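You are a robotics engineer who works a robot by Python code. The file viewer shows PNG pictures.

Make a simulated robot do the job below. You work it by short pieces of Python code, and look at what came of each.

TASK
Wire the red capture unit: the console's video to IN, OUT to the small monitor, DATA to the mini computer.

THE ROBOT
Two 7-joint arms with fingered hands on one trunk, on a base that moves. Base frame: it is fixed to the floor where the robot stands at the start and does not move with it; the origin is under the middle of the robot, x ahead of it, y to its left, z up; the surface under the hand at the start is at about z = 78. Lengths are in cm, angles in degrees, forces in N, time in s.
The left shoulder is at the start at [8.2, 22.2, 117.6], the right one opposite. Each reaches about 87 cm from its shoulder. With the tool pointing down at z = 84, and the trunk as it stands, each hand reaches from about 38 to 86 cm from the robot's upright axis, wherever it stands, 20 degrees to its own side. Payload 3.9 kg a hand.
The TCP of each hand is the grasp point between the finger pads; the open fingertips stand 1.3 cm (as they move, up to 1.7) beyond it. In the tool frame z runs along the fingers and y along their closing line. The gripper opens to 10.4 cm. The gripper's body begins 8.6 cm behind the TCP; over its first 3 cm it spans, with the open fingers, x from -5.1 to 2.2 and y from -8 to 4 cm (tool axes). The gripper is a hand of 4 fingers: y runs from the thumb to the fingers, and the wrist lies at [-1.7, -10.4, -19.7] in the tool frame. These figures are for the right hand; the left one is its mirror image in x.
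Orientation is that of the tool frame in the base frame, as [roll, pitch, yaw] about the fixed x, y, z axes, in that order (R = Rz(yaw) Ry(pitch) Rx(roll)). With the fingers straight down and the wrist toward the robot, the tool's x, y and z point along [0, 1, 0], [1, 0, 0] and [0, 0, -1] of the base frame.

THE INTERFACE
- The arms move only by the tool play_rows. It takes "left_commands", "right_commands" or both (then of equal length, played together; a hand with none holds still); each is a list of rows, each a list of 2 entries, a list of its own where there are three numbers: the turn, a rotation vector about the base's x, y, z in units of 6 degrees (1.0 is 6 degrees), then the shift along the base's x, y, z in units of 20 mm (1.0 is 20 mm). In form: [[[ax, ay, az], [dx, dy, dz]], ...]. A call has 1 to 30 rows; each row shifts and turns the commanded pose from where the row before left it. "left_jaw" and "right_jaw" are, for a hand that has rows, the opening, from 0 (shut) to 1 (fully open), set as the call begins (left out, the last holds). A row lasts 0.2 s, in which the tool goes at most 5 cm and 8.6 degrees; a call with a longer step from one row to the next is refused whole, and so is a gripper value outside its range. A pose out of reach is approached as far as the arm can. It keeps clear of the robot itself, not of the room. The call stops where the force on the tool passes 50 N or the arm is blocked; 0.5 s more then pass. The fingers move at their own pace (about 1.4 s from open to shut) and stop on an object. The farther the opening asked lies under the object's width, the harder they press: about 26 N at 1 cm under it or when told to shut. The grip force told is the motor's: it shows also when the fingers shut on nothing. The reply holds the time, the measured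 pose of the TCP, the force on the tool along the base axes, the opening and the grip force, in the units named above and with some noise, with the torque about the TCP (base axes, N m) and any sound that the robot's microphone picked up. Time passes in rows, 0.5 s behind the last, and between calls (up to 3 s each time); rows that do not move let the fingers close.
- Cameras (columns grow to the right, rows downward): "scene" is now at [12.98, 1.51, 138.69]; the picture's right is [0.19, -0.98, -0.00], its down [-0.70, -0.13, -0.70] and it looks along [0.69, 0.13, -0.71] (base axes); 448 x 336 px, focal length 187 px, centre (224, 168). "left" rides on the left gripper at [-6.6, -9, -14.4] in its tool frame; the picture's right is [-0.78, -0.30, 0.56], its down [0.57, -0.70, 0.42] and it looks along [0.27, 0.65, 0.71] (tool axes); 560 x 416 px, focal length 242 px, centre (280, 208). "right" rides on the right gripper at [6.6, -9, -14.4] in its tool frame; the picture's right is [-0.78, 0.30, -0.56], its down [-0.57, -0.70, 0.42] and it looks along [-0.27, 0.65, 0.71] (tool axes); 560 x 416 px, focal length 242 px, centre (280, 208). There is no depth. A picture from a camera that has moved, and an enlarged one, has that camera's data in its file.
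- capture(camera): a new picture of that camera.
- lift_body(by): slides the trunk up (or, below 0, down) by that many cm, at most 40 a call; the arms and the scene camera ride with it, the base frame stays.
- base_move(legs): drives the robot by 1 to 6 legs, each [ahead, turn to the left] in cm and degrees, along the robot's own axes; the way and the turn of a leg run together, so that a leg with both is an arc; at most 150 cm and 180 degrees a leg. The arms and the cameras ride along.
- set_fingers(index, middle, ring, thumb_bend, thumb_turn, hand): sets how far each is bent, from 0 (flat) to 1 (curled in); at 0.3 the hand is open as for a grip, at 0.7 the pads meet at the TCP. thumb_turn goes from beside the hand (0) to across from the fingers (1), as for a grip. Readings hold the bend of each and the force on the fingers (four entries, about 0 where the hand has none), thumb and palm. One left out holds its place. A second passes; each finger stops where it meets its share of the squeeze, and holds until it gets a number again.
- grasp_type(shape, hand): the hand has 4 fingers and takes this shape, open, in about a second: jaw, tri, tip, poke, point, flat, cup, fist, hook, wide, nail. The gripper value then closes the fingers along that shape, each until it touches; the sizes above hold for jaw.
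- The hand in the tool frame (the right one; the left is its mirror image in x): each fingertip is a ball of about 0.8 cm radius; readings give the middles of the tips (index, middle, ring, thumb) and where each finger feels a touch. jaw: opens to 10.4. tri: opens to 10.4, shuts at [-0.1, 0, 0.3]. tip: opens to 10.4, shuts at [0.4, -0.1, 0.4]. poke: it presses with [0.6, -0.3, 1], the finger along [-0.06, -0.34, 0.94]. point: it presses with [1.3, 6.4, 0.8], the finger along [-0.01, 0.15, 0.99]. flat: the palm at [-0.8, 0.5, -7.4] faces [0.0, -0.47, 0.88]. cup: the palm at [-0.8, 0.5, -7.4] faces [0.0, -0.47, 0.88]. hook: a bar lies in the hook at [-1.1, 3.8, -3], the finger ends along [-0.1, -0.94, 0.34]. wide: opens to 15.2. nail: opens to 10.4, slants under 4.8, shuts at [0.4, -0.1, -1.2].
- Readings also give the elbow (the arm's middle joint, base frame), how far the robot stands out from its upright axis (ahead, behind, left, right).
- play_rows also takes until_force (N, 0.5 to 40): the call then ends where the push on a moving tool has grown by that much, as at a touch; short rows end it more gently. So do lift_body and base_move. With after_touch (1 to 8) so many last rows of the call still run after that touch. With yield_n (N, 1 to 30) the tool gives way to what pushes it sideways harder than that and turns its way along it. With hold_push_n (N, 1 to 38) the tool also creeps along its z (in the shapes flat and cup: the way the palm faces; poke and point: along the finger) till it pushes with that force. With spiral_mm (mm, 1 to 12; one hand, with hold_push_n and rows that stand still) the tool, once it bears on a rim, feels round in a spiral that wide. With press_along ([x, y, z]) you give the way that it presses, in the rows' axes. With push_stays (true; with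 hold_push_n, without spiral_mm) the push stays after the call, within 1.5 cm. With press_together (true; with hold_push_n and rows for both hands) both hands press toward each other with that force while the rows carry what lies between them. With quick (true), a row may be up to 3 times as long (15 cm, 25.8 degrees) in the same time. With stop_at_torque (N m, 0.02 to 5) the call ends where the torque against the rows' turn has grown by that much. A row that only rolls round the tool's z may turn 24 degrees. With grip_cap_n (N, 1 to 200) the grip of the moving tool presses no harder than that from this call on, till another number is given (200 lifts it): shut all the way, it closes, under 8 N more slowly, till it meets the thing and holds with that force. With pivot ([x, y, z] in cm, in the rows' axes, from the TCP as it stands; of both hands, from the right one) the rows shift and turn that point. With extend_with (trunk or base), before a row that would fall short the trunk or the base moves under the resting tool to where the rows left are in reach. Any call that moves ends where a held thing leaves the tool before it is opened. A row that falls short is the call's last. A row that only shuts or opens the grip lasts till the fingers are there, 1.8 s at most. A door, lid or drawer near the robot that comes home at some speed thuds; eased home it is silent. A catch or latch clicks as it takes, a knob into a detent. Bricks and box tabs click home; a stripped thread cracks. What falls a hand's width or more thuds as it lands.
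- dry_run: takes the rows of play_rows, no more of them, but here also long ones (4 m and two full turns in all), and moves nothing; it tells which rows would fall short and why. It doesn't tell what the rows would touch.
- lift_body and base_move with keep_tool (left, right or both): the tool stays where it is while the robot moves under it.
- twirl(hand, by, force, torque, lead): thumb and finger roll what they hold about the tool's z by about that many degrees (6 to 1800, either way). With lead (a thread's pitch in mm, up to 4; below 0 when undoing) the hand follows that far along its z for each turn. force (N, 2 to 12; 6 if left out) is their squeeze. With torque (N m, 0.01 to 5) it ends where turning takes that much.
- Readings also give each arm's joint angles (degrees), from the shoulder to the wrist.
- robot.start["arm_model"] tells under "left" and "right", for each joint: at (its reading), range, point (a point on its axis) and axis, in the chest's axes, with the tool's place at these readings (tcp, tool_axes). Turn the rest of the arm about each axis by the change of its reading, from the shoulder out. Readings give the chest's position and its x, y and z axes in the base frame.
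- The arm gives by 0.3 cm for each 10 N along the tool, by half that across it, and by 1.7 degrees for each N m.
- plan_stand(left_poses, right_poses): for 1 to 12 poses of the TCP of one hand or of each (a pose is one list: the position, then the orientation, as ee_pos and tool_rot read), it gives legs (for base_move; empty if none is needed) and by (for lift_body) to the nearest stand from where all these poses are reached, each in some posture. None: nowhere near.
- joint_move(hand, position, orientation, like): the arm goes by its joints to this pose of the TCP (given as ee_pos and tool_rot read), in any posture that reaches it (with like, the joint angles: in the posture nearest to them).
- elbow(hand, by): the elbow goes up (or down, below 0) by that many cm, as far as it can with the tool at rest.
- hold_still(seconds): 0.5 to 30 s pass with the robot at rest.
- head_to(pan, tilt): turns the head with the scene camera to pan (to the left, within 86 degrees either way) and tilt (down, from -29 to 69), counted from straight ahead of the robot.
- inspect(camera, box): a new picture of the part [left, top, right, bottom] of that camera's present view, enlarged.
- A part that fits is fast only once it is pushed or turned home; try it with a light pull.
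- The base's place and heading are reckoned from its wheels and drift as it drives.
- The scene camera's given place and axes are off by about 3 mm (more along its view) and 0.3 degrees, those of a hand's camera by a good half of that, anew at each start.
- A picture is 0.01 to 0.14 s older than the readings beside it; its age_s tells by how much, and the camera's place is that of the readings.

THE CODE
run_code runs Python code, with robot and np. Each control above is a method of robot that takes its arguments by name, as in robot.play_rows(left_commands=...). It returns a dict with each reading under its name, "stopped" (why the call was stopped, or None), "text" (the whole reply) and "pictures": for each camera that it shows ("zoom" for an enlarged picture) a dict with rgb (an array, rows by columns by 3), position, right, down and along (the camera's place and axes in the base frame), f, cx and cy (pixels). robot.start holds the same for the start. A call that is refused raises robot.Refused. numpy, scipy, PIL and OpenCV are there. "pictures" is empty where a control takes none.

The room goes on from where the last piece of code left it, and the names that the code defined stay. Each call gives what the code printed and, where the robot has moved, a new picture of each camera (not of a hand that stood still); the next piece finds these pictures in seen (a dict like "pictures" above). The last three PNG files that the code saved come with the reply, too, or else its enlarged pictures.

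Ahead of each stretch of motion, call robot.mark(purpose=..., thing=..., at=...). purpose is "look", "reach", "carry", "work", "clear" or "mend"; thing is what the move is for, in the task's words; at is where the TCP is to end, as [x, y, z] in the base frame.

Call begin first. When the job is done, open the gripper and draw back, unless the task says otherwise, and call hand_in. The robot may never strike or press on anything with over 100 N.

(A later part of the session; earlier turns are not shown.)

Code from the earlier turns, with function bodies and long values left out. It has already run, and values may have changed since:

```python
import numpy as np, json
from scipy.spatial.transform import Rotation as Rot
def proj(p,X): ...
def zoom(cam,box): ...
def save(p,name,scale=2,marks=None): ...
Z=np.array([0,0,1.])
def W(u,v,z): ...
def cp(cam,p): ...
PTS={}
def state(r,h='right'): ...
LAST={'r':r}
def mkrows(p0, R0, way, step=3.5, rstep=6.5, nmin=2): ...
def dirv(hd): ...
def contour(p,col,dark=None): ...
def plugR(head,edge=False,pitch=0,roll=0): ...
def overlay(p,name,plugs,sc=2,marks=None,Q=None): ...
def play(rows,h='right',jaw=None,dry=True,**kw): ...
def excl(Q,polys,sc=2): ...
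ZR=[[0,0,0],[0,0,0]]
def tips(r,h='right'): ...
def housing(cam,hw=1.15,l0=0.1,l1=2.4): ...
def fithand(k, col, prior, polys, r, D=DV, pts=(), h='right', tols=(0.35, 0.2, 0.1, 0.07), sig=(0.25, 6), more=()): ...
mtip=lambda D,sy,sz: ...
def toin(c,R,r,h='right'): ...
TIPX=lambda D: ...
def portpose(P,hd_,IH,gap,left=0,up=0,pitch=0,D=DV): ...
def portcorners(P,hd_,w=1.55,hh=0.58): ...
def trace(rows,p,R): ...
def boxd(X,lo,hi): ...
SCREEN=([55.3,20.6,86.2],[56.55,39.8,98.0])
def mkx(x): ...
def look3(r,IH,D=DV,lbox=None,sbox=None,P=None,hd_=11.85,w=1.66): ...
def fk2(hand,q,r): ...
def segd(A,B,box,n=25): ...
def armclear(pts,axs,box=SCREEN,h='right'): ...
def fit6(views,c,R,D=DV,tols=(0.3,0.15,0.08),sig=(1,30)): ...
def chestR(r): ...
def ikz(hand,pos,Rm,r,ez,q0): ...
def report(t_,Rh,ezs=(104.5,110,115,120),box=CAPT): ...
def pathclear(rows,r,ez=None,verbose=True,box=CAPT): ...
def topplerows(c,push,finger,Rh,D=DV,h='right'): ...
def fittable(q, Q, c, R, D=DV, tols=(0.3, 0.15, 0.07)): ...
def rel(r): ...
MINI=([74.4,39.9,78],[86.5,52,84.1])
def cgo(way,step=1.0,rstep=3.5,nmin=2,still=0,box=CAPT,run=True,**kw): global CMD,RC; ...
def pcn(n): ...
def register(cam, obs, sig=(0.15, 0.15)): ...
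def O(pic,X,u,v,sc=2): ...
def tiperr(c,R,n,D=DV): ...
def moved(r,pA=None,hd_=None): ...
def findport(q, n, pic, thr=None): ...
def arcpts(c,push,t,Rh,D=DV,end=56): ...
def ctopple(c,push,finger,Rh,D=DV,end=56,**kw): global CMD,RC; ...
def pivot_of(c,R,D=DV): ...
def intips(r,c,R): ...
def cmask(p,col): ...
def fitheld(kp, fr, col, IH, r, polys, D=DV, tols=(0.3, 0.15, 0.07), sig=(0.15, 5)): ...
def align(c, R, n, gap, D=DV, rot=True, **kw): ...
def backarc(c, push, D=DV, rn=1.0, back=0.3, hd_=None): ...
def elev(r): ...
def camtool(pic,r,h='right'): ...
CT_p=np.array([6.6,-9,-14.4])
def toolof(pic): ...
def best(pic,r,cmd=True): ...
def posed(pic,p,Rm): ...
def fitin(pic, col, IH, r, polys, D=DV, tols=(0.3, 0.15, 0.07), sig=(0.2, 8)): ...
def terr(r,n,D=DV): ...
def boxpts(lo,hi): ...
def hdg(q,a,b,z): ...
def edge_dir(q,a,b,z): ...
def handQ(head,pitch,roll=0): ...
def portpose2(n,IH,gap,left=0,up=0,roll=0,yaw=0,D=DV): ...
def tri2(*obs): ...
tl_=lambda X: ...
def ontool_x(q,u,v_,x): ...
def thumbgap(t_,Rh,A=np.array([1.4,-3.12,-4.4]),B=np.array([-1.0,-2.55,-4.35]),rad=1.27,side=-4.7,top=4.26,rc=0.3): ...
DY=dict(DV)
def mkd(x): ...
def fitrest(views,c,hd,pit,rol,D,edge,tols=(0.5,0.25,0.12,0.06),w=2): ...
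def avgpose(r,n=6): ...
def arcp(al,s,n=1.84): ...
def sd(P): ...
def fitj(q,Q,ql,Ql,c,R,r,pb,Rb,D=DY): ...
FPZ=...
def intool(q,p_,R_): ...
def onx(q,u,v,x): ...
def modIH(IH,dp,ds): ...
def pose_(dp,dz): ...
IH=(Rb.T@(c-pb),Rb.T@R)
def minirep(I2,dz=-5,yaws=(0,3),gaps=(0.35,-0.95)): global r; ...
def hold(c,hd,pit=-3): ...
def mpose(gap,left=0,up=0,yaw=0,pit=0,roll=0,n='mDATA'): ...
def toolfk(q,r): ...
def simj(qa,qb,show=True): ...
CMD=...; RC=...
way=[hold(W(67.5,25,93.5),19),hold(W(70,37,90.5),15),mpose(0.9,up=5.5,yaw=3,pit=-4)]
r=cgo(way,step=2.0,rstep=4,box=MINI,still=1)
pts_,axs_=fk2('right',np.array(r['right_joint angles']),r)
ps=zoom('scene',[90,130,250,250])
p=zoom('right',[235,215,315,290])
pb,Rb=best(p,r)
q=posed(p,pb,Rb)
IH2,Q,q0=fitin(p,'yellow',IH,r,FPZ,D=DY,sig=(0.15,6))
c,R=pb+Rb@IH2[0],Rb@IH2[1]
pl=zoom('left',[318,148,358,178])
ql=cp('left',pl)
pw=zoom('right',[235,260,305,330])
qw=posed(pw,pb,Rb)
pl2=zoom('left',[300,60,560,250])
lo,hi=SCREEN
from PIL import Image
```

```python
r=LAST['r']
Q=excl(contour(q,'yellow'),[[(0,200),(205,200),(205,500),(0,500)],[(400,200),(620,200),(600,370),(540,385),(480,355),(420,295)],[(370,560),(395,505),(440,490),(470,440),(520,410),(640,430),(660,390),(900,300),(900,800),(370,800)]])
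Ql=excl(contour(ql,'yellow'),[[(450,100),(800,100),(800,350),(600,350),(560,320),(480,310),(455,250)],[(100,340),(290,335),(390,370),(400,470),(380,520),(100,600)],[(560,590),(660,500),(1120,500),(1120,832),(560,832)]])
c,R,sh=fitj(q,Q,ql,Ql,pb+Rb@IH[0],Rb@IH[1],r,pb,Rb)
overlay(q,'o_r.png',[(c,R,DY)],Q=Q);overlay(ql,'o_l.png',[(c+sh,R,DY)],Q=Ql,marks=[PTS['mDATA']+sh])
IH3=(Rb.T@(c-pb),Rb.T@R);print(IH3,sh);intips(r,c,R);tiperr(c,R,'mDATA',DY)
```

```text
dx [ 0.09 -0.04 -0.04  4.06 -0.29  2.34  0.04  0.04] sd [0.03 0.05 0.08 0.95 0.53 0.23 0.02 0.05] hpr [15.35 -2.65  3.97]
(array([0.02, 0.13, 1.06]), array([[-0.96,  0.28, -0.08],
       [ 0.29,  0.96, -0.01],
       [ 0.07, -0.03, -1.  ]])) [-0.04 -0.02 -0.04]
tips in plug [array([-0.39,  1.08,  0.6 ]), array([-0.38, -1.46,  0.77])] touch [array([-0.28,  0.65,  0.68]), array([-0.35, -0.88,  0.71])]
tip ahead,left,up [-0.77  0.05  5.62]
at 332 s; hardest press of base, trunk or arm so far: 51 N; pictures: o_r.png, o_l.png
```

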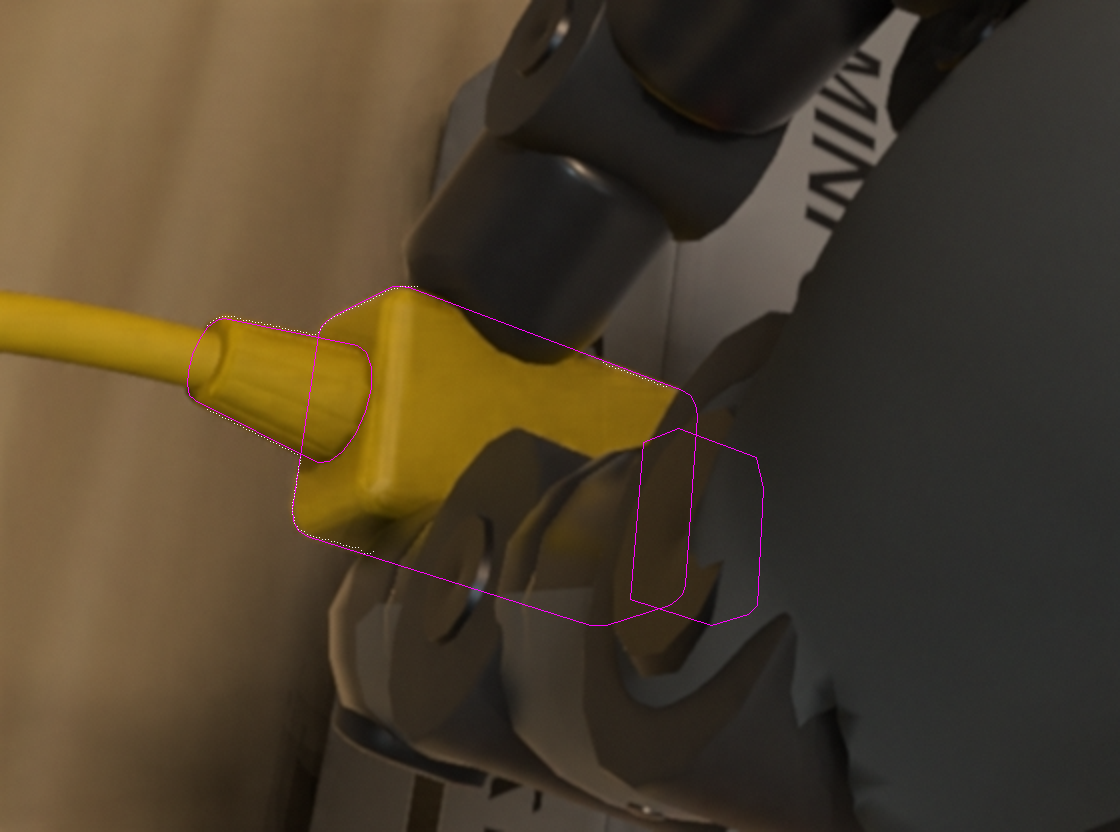

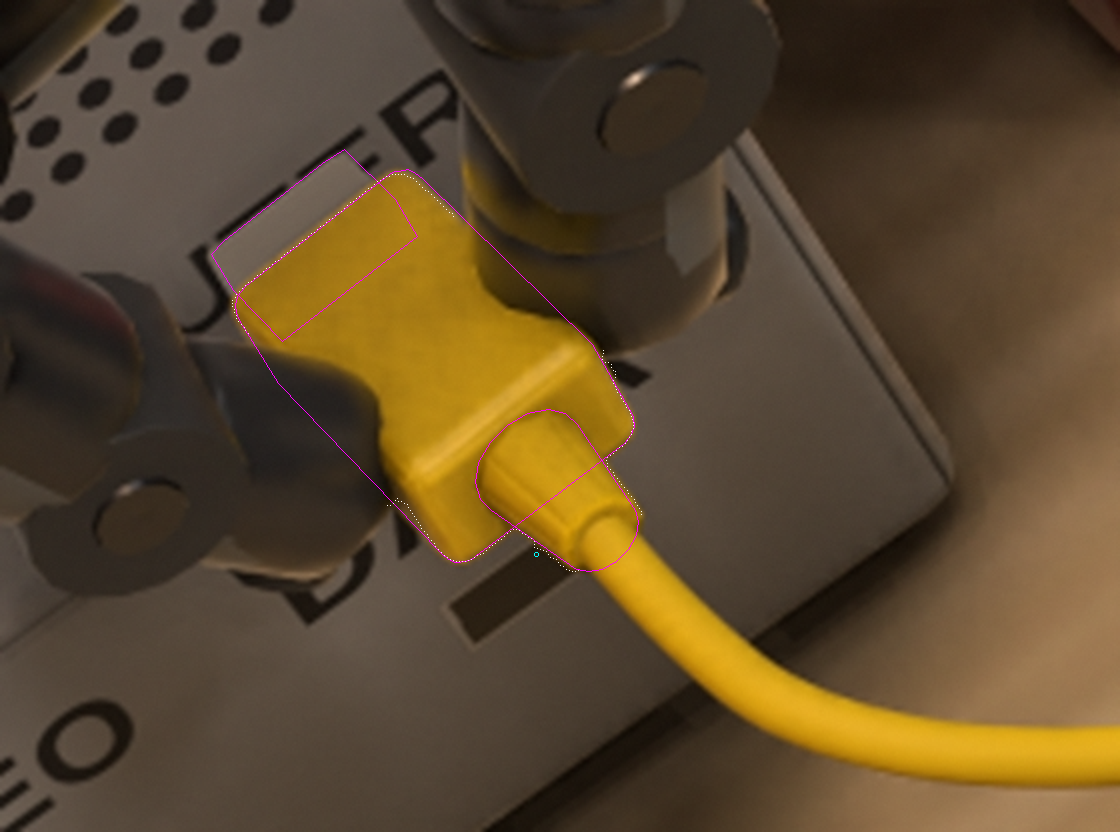

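```python
IHold=IH;IH=IH3
for kw in [dict(gap=0.35,yaw=3,pit=-4),dict(gap=0.35,yaw=3,pit=-2),dict(gap=0.35,yaw=3,pit=-3,roll=2),dict(gap=0.35,yaw=2,pit=-2,roll=1),dict(gap=0.35),dict(gap=-0.45),dict(gap=-1.0),dict(gap=-2)]:
    w=mpose(**kw);print(kw,w[0],Rot.from_matrix(w[1]).as_euler('xyz',degrees=True));o=cgo([w],box=MINI,run=False);print(o[-1])
```

```text
{'gap': 0.35, 'yaw': 3, 'pit': -4} [60.33 58.48 82.07] [-178.52    0.69  176.05]
min cam,knuckle,forearm,disc,wrist [ 2.4   0.54  7.53 12.79  7.95] 8
[71.93 43.41 82.07  2.4   0.54  7.53 12.79  7.97]
{'gap': 0.35, 'yaw': 3, 'pit': -2} [60.29 58.47 81.99] [-179.09    2.6   176.03]
min cam,knuckle,forearm,disc,wrist [ 1.79  0.55  7.63 13.02  6.94] 8
[71.89 43.41 81.99  1.79  0.55  7.63 13.02  6.94]
{'gap': 0.35, 'yaw': 3, 'pit': -3, 'roll': 2} [60.31 58.43 82.03] [179.28   1.07 175.89]
min cam,knuckle,forearm,disc,wrist [ 2.06  0.59  7.4  12.64  7.38] 8
[71.91 43.37 82.03  2.07  0.59  7.4  12.64  7.38]
{'gap': 0.35, 'yaw': 2, 'pit': -2, 'roll': 1} [60.28 58.49 81.99] [179.95   2.32 174.95]
min cam,knuckle,forearm,disc,wrist [ 1.66  0.57  7.59 13.01  6.65] 8
[71.89 43.43 81.99  1.66  0.57  7.59 13.01  6.65]
{'gap': 0.35} [60.22 58.58 81.91] [-179.66    4.52  172.99]
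min cam,knuckle,forearm,disc,wrist [ 0.86  0.55  7.85 13.6   5.16] 8
[71.85 43.53 81.91  0.86  0.55  7.85 13.6   5.16]
{'gap': -0.45} [61.01 58.71 81.91] [-179.66    4.52  172.99]
min cam,knuckle,forearm,disc,wrist [ 1.66  0.54  7.69 13.33  6.2 ] 8
[72.65 43.49 81.91  1.66  0.54  7.69 13.33  6.2 ]
{'gap': -1.0} [61.55 58.81 81.91] [-179.66    4.52  172.99]
min cam,knuckle,forearm,disc,wrist [ 2.15  0.54  7.53 13.06  6.94] 8
[73.2  43.45 81.91  2.21  0.54  7.53 13.06  6.94]
{'gap': -2} [62.54 58.97 81.91] [-179.66    4.52  172.99]
min cam,knuckle,forearm,disc,wrist [ 2.94  0.39  7.46 13.67  7.85] 9
[74.2  43.39 81.91  3.21  0.39  7.46 14.05  7.85]
at 332 s; hardest press of base, trunk or arm so far: 51 N; pictures: none, as the robot has not moved
```

```python
w=mpose(0.45,yaw=2.5,pit=-3,roll=0.5)
robot.mark(purpose='carry',thing='yellow data cable plug to the mini computer DATA port',at=list(w[0]))
r=cgo([w],step=0.9,box=MINI,still=2,until_force=2.5)
print(r['right_finger forces'],r['right_fingertips'],r.get('right_mean force'));terr(r,'mDATA',DY)
p=zoom('right',[235,215,315,290]);pb,Rb=best(p,r);q=posed(p,pb,Rb)
pl0=cp('left',robot.capture(camera='left')['pictures']['left']);u_,v_=proj(pl0,PTS['mDATA']-dirv(9.6)*1.2);print(u_,v_)
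pl=zoom('left',[u_-20,v_-15,u_+20,v_+15]);ql=cp('left',pl)
c,R=pb+Rb@IH[0],Rb@IH[1]
overlay(q,'o_r.png',[(c,R,DY)],marks=[PTS['mDATA']]);overlay(ql,'o_l.png',[(c,R,DY)],marks=[PTS['mDATA']])
```

```text
min cam,knuckle,forearm,disc,wrist [ 1.92  0.56  7.59 12.94  7.18] 9
t 335.2 stopped None pos [60.23, 58.56, 82.15] rot [-179.5, 1.6, 175.6] F [0.4, -0.1, -0.4] T [0.04, -0.02, 0.0] w 0.48 g 16.5
[17.7, 0.0, 0.0, 0.0, 17.7, 0.0] [[0.79, 1.11, 0.45], [-1.09, -0.36, -5.72], [-3.02, -0.39, -6.55], [0.05, -1.32, 0.36]] [0.08, -0.15, -0.33]
tip ahead,left,up [-0.41  0.1   0.13]
339.3363512130898 171.19315606127378
at 335 s; hardest press of base, trunk or arm so far: 51 N; pictures: scene, right, o_r.png, o_l.png
```

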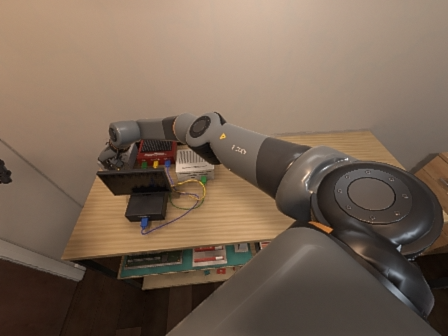

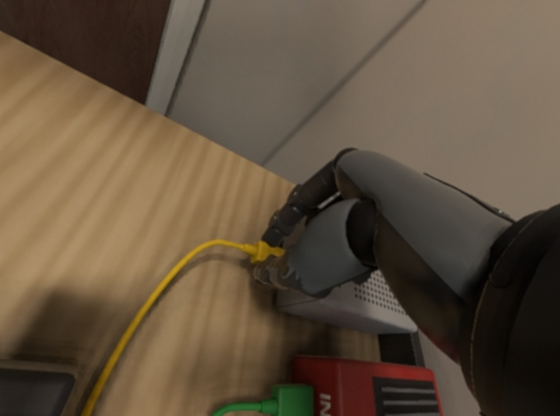

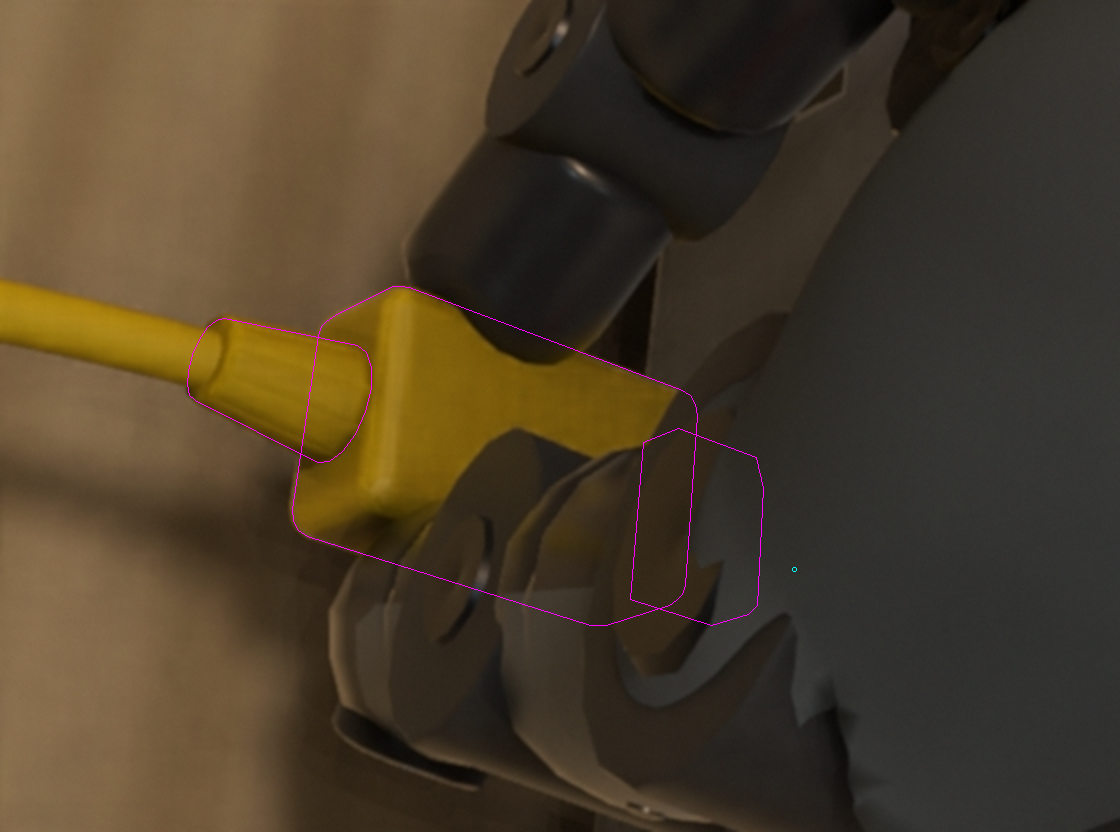

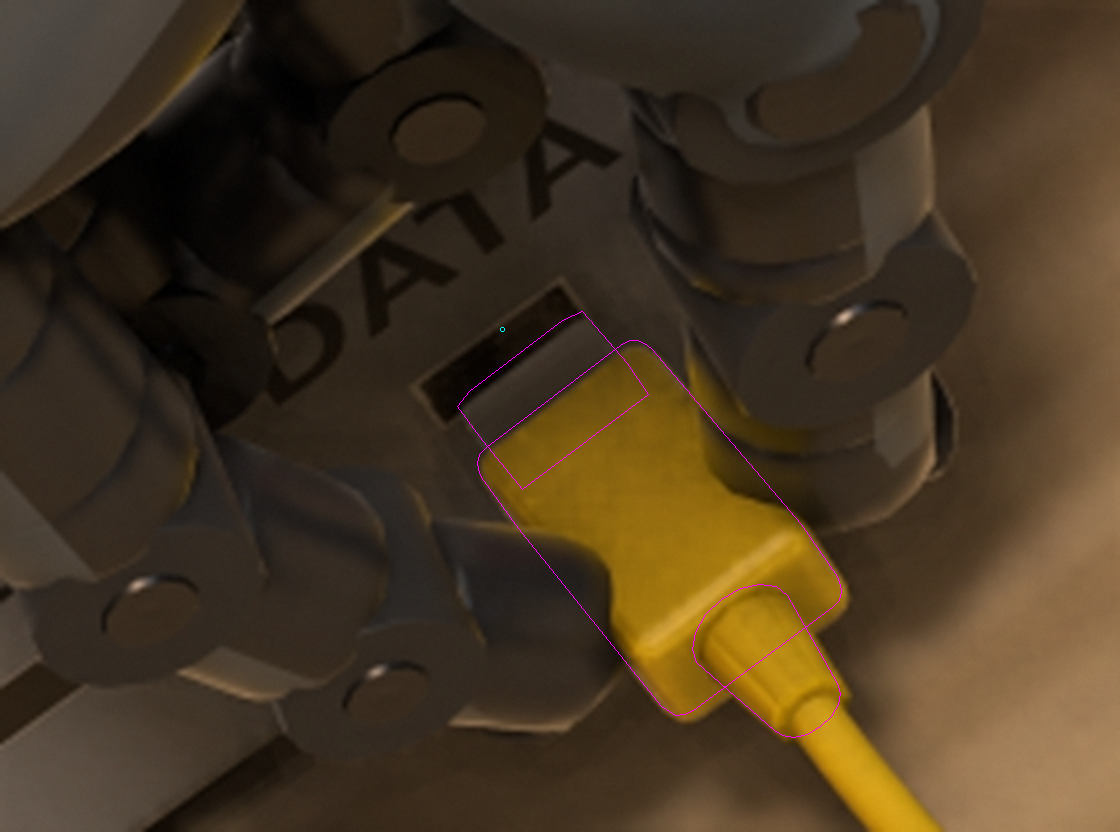

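```python
d=dirv(9.6);lf=dirv(99.6);B=np.array([d,lf,Z])
P0=PTS['mDATA']
J=np.array([(proj(ql,P0+0.1*b)-proj(ql,P0))*20 for b in B]).T;print('px per cm (ahead,left,up)\n',J)
rayl=P0-ql['position'];print('left ray',B@rayl/np.linalg.norm(rayl),np.linalg.norm(rayl))
cr=np.array([60.06,58.2,87.67])+Rot.from_euler('xyz',[177.3,0.8,178.7],degrees=True).as_matrix()@CT_p;rayr=P0-cr;print('right ray',B@rayr/np.linalg.norm(rayr),np.linalg.norm(rayr))
save(ql,'l_raw.png',scale=2)
pz=cp('left',zoom('left',[u_-9,v_-8,u_+7,v_+4]));save(pz,'l_z.png',scale=2,marks=[P0+a*lf+b*Z for a in(-0.65,0.65) for b in (-0.27,0.27)])
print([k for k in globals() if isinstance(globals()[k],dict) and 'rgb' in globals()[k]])
```

```text
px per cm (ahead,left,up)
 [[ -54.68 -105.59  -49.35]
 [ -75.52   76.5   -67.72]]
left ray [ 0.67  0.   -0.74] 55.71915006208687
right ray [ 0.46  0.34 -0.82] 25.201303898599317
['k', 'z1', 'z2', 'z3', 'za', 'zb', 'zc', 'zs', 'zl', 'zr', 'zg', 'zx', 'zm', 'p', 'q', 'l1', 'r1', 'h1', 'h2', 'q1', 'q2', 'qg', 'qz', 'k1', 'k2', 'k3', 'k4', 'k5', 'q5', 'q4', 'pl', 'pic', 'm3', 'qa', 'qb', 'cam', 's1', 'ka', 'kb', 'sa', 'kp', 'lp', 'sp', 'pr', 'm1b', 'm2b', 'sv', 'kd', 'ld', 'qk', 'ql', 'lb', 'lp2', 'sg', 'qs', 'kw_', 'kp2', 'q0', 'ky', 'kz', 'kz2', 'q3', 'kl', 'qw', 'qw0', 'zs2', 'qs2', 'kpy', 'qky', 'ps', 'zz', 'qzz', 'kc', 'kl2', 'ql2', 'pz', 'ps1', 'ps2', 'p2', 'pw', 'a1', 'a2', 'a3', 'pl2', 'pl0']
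at 335 s; hardest press of base, trunk or arm so far: 51 N; pictures: l_raw.png, l_z.png
```

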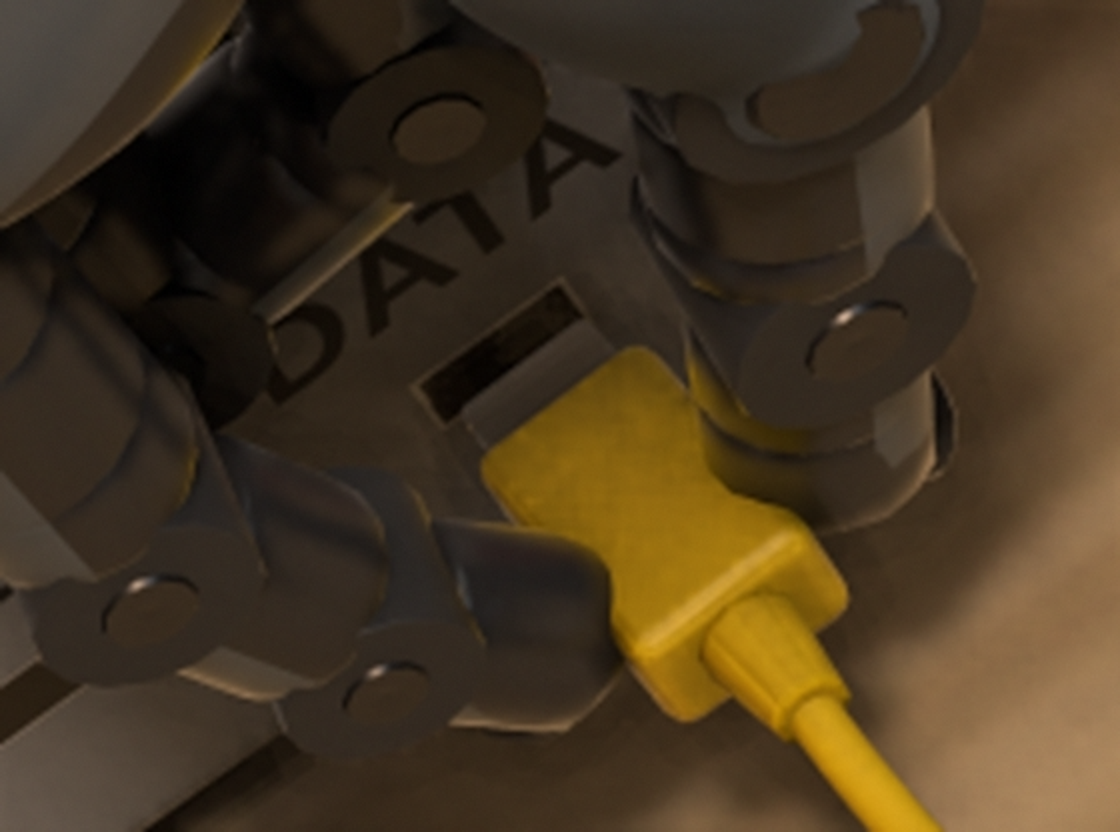

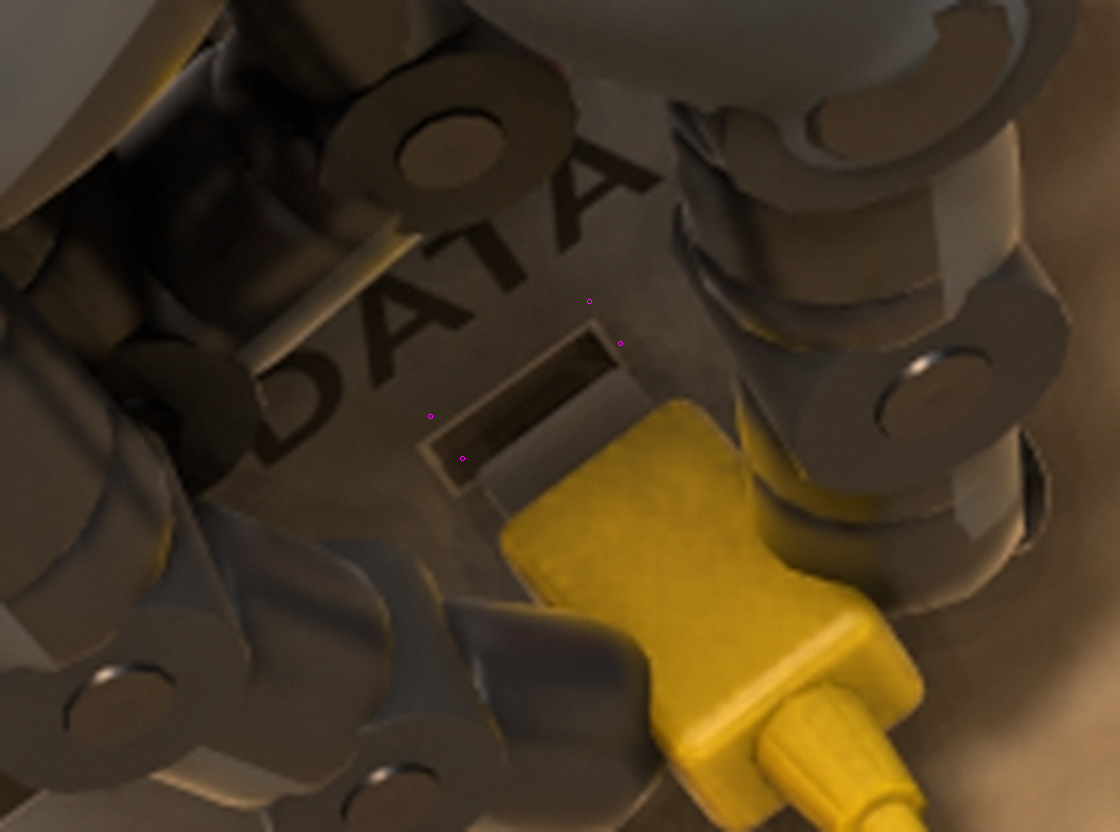

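```python
off=lf*0.07-Z*0.13
C0=CMD.copy();pA=state(r)[0]
robot.mark(purpose='work',thing='yellow plug into the mini computer DATA port',at=list(C0+off+d*0.95))
rows=[[[0,0,0],list((off+d*0.11)/2)]]+[[[0,0,0],list(d*0.12/2)]]*7
r=play(rows+[ZR]*2,until_force=4)
moved(r)
C1=C0+off
CMD=C1+d*((state(r)[0]-C1)@d) if r['stopped'] else C1+d*0.95
terr(r,'mDATA',DY);print(r['right_fingertips'])
def look2():
    global p,q,pl,ql,pb,Rb
    r=LAST['r']
    p=zoom('right',[235,215,315,290]);pb,Rb=best(p,r);q=posed(p,pb,Rb)
    pl=zoom('left',[319,156,359,186]);ql=cp('left',pl)
    c,R=pb+Rb@IH[0],Rb@IH[1]
    overlay(q,'o_r.png',[(c,R,DY)]);save(ql,'o_l.png',scale=2)
look2()
```

```text
t 337.4 stopped None pos [60.91, 58.75, 82.0] rot [-179.6, 1.6, 175.7] F [-2.7, -0.5, 1.7] T [0.02, 0.01, 0.0] w 0.48 g 16.1
moved [ 0.7   0.07 -0.15] F [-2.72 -0.34  0.21] [18.1, 0.0, 0.1, 0.0, 18.3, 0.1] []
tip ahead,left,up [ 0.3   0.18 -0.02]
[[0.79, 1.11, 0.45], [-1.09, -0.36, -5.72], [-3.02, -0.39, -6.55], [0.04, -1.4, 0.54]]
at 337 s; hardest press of base, trunk or arm so far: 51 N; pictures: scene, right, o_r.png, o_l.png
```

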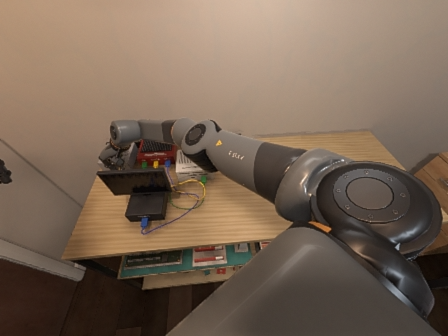

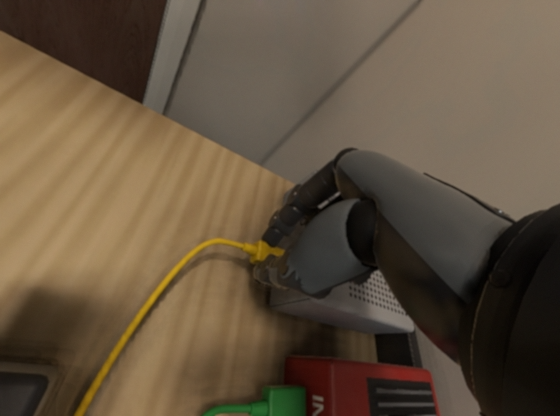

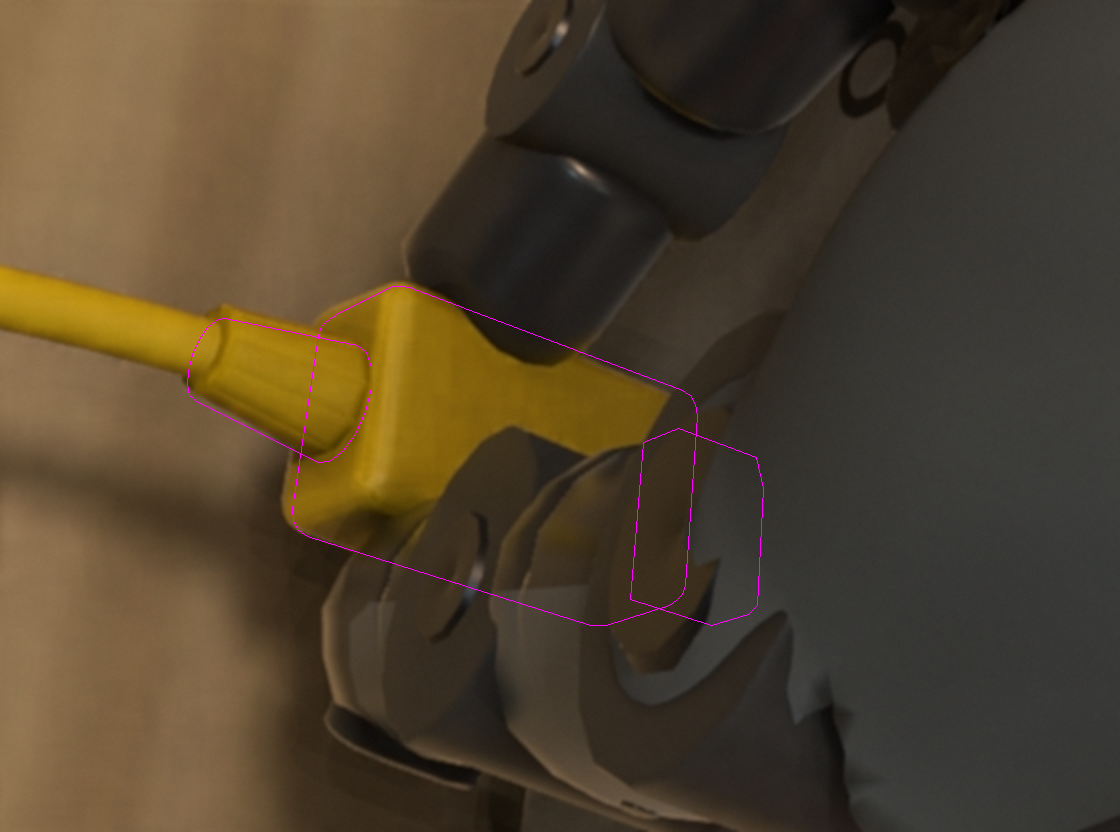

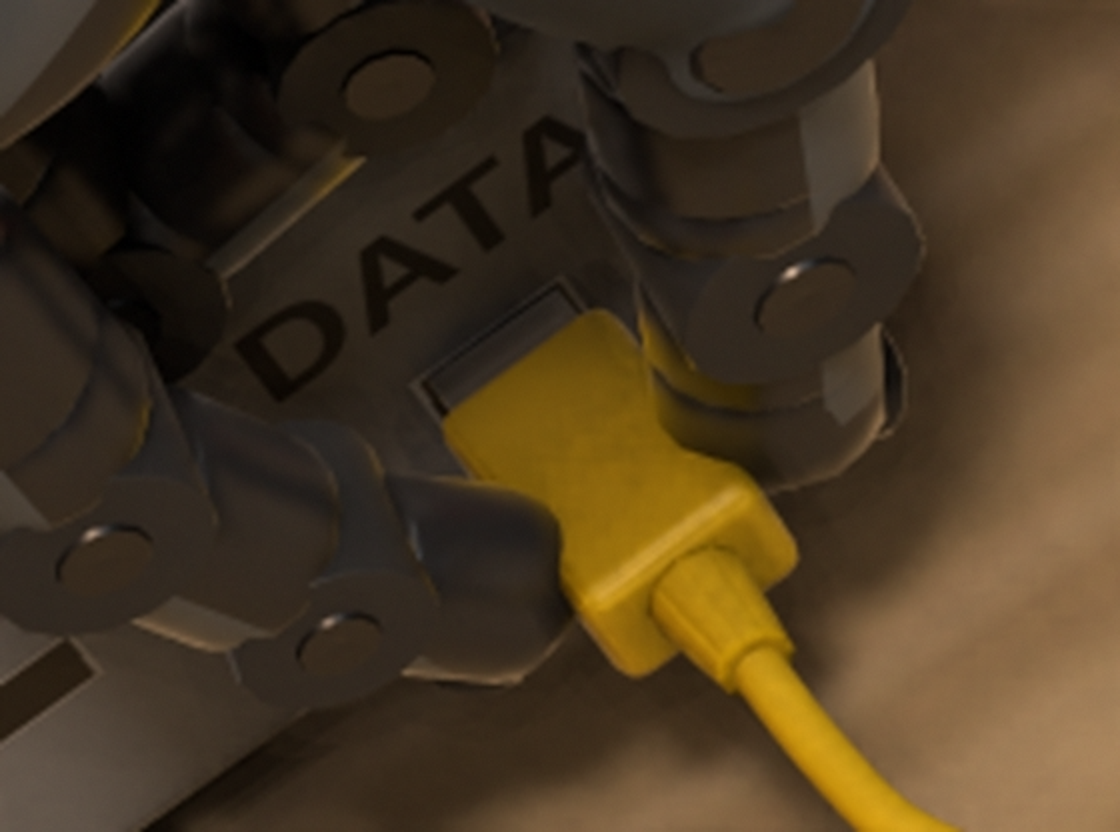

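```python
r=LAST['r']
def fit2(lpolys,show=True):
    r=LAST['r']
    Q=excl(contour(q,'yellow'),[[(0,200),(205,200),(205,500),(0,500)],[(400,200),(620,200),(600,370),(540,385),(480,355),(420,295)],[(360,560),(385,505),(430,485),(465,435),(510,405),(640,430),(655,385),(900,300),(900,800),(360,800)]])
    Ql=excl(contour(ql,'yellow'),lpolys)
    c,R,sh=fitj(q,Q,ql,Ql,pb+Rb@IH[0],Rb@IH[1],r,pb,Rb)
    if show: overlay(q,'o_r.png',[(c,R,DY)],Q=Q);overlay(ql,'o_l.png',[(c+sh,R,DY)],Q=Ql)
    print(sh);intips(r,c,R);tiperr(c,R,'mDATA',DY);return c,R
LP=[[(635,280),(900,280),(900,480),(740,480),(660,450),(635,350)],[(300,440),(480,470),(560,500),(580,570),(560,600),(300,700)],[(700,720),(810,620),(1120,620),(1120,832),(700,832)],[(200,100),(400,100),(400,300),(200,300)],[(100,350),(200,350),(200,500),(100,500)]]
c,R=fit2(LP)
print(CMD-pb)
```

```text
dx [-0.09 -0.07  0.09  0.3   1.48 -1.28  0.04  0.15] sd [0.04 0.05 0.09 0.88 0.58 0.24 0.02 0.05] hpr [10.99 -4.25  1.31]
[-0.12  0.03 -0.09]
tips in plug [array([-0.54,  1.27,  0.5 ]), array([-0.47, -1.35,  0.51])] touch [array([-0.58,  0.88,  0.53]), array([-0.62, -0.72,  0.62])]
tip ahead,left,up [ 0.3   0.01 -0.06]
[ 0.11 -0.02 -0.03]
at 337 s; hardest press of base, trunk or arm so far: 51 N; pictures: o_r.png, o_l.png
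```

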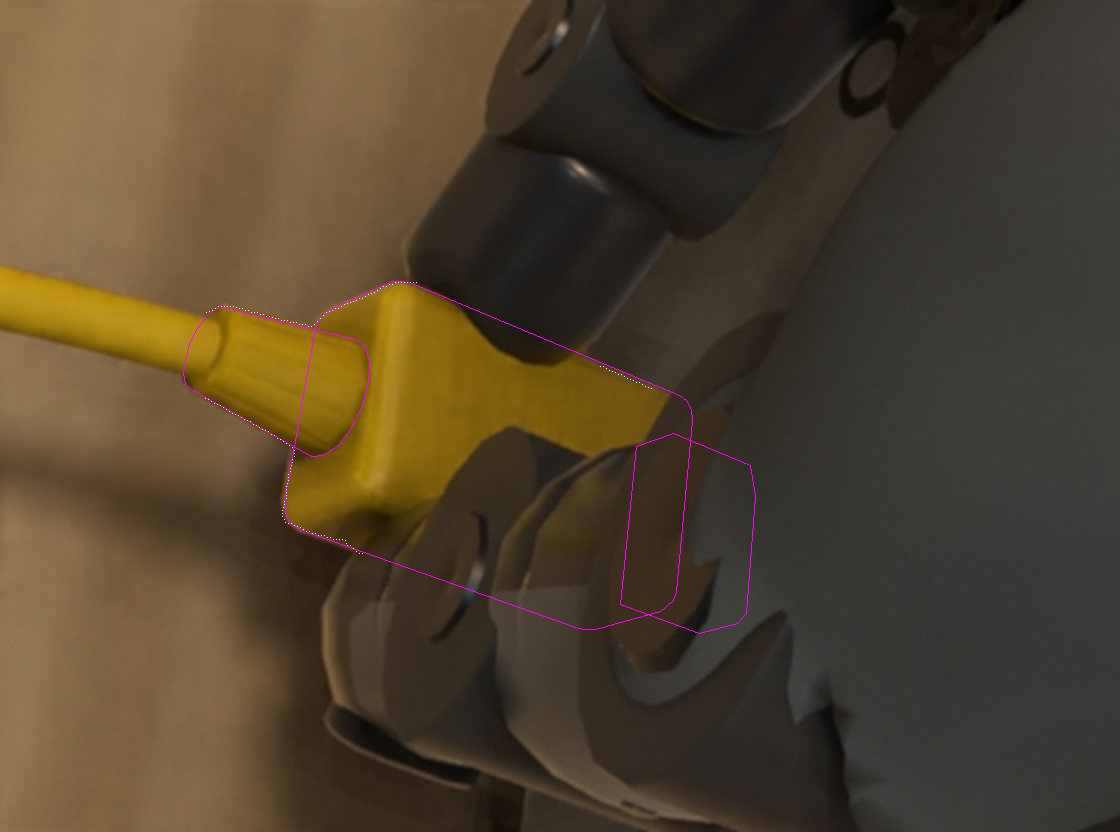

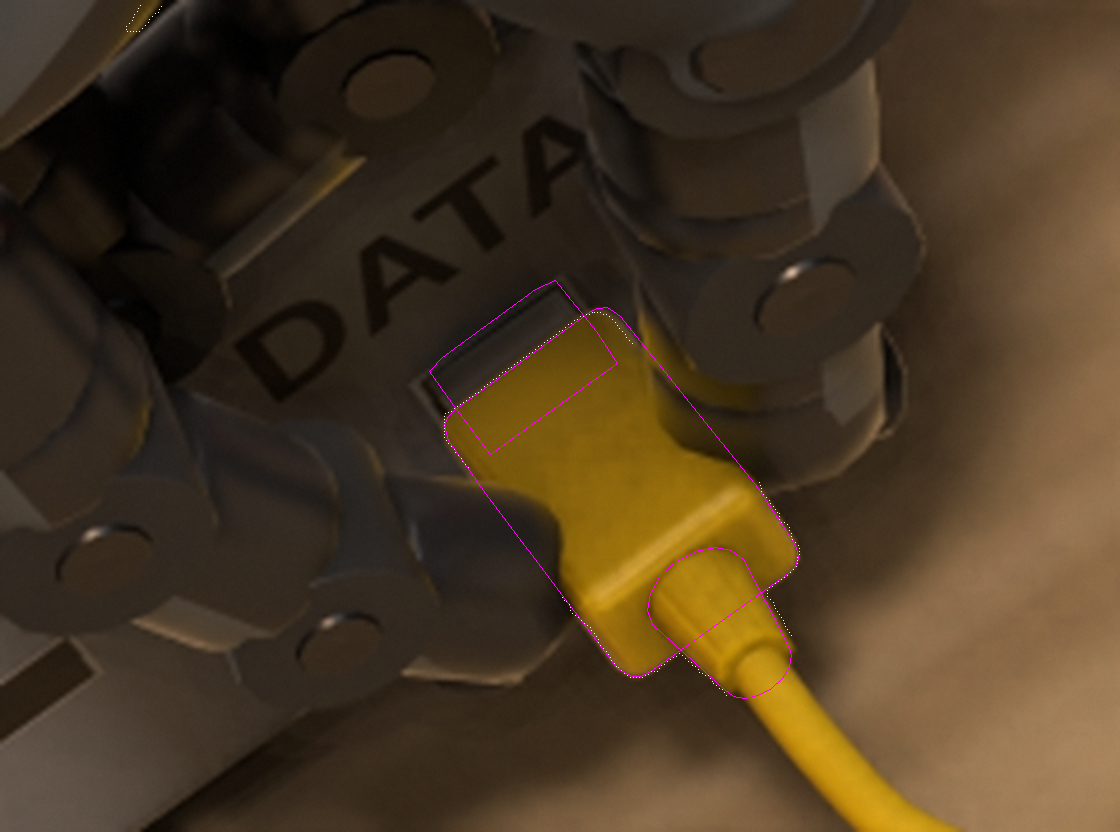

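```python
tip=c+R[:,0]*TIPX(DY)
Rd=plugR(9.6+0.3,pitch=-0.7,roll=0.8)@R.T
print(np.degrees(Rot.from_matrix(Rd).as_rotvec()))
w=(tip+Rd@(CMD-d*0.2-tip)+d*0.2+d*0.3+lf*0.02,Rd@RC)
pA=state(r)[0]
robot.mark(purpose='work',thing='yellow plug into the mini computer DATA port',at=list(w[0]))
r=cgo([w],step=0.1,rstep=0.9,box=MINI,still=2,until_force=6)
moved(r);print(r['right_fingertips'])
IH4=(Rb.T@(c-pb),Rb.T@R);IH=IH4
terr(r,'mDATA',DY)
look2()
```

```text
[ 0.14 -3.58 -1.07]
min cam,knuckle,forearm,disc,wrist [ 2.03  0.41  6.45 15.56  5.88] 7
t 339.4 stopped None pos [61.13, 58.74, 81.74] rot [-179.7, 4.7, 174.6] F [-4.4, -1.8, 1.5] T [0.01, 0.05, 0.04] w 0.48 g 16.7
moved [ 0.22 -0.05 -0.26] F [-5.19 -0.74  0.54] [17.7, 0.0, 0.0, 0.0, 18.5, 0.1] []
[[0.79, 1.11, 0.45], [-1.09, -0.36, -5.72], [-3.02, -0.39, -6.55], [0.04, -1.4, 0.54]]
tip ahead,left,up [ 0.47 -0.03 -0.13]
at 339 s; hardest press of base, trunk or arm so far: 51 N; pictures: scene, right, o_r.png, o_l.png
```

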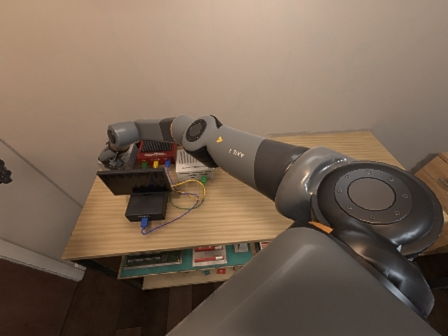

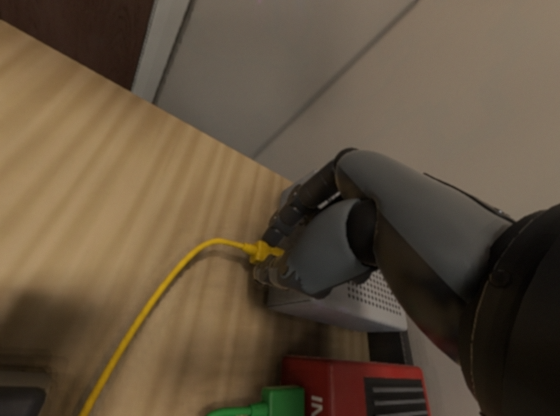

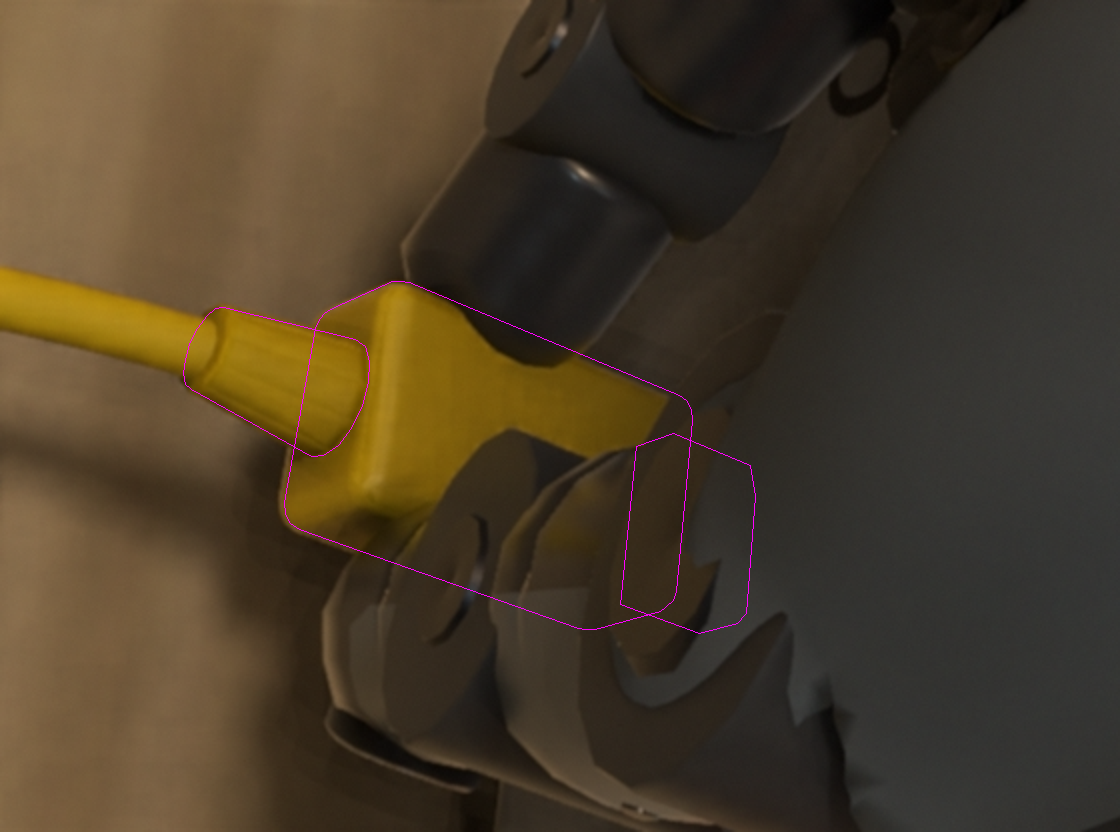

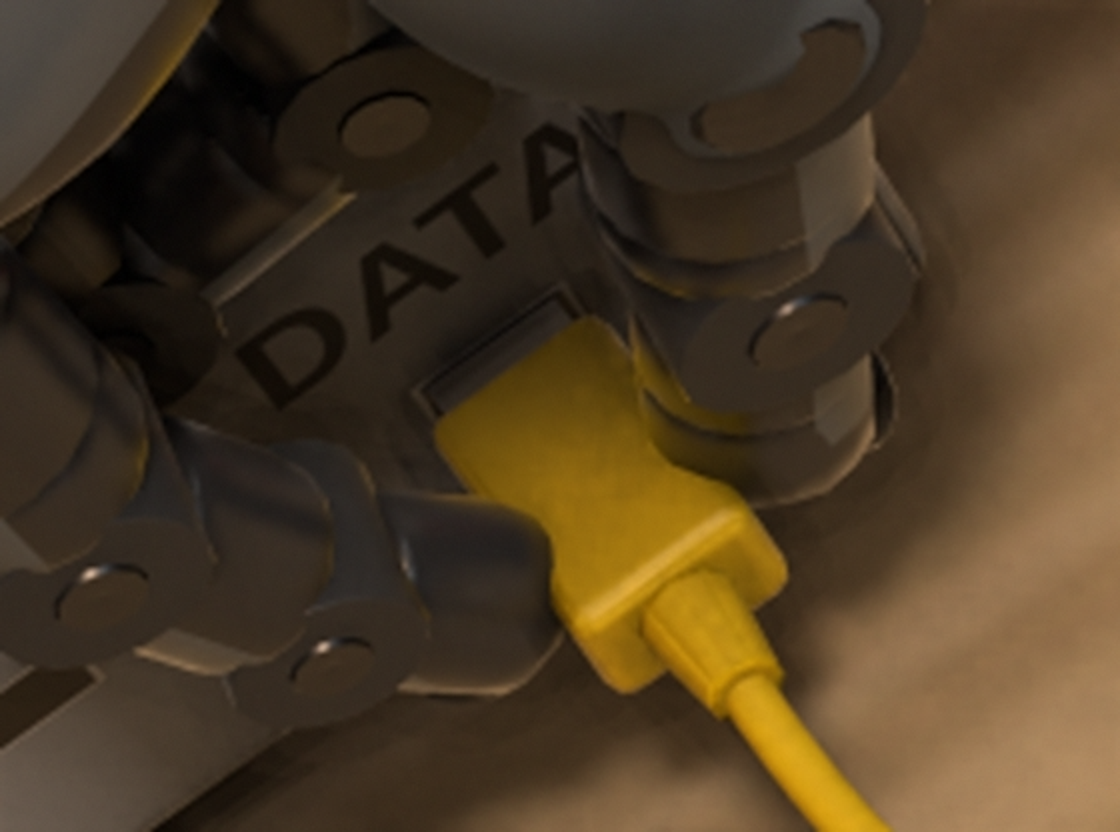

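```python
C1=CMD.copy();pA=state(r)[0]
robot.mark(purpose='work',thing='yellow plug home in the mini computer DATA port',at=list(pA+d*0.6))
rows=[[[0,0,0],list((d*0.14+Z*0.003)/2)]]*9
r=play(rows+[ZR]*2,until_force=12,grip_cap_n=22)
moved(r);print(r['text'][-600:])
CMD=C1+d*((state(r)[0]-C1)@d) if r['stopped'] else C1+(d*0.14+Z*0.003)*9
terr(r,'mDATA',DY);print(r['right_fingertips'])
look2()
```

```text
t 341.8 stopped None pos [62.28, 58.94, 81.86] rot [-179.5, 4.7, 174.3] F [-6.1, -2.5, -0.2] T [-0.04, 0.06, 0.0] w 0.48 g 22.2
moved [1.17 0.01 0.12] F [-8.8  -1.71  0.  ] [22.9, 0.0, 0.1, 0.0, 24.1, 0.0] []
.02, -0.39, -6.55], [-0.01, -1.4, 0.5]]
right_touch: [[0.58, 0.6, 0.35], -, -, [0.2, -0.85, 0.36]]
right_joint angles: [74.0, 8.7, -98.8, 7.8, -45.7, 36.8, 135.5]
right_elbow: [45.13, 19.7, 110.45]
right joints allow a turn about the tool's z of: [0.0, 0.0]
trunk travel left (down, up): [-64.4, 29.6]
robot x, y, heading: [7.09, 6.86, 44.5]
stands out: [81.0, 23.9, 44.5, 28.9]
chest position: [7.24, 7.23, 118.99]
chest axes: [[0.7152, 0.699, 0.0006], [-0.699, 0.7152, -0.0005], [-0.0008, -0.0001, 1.0]]
head pan, tilt: [-37.9, 50.0]
hardest press of base, trunk or arm so far: 51 N
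stops so far: 1
tip ahead,left,up [ 1.64 -0.04 -0.02]
[[0.84, 1.07, 0.3], [-1.11, -0.15, -5.71], [-3.02, -0.39, -6.55], [-0.01, -1.4, 0.5]]
at 342 s; hardest press of base, trunk or arm so far: 51 N; pictures: scene, right, o_r.png, o_l.png
```

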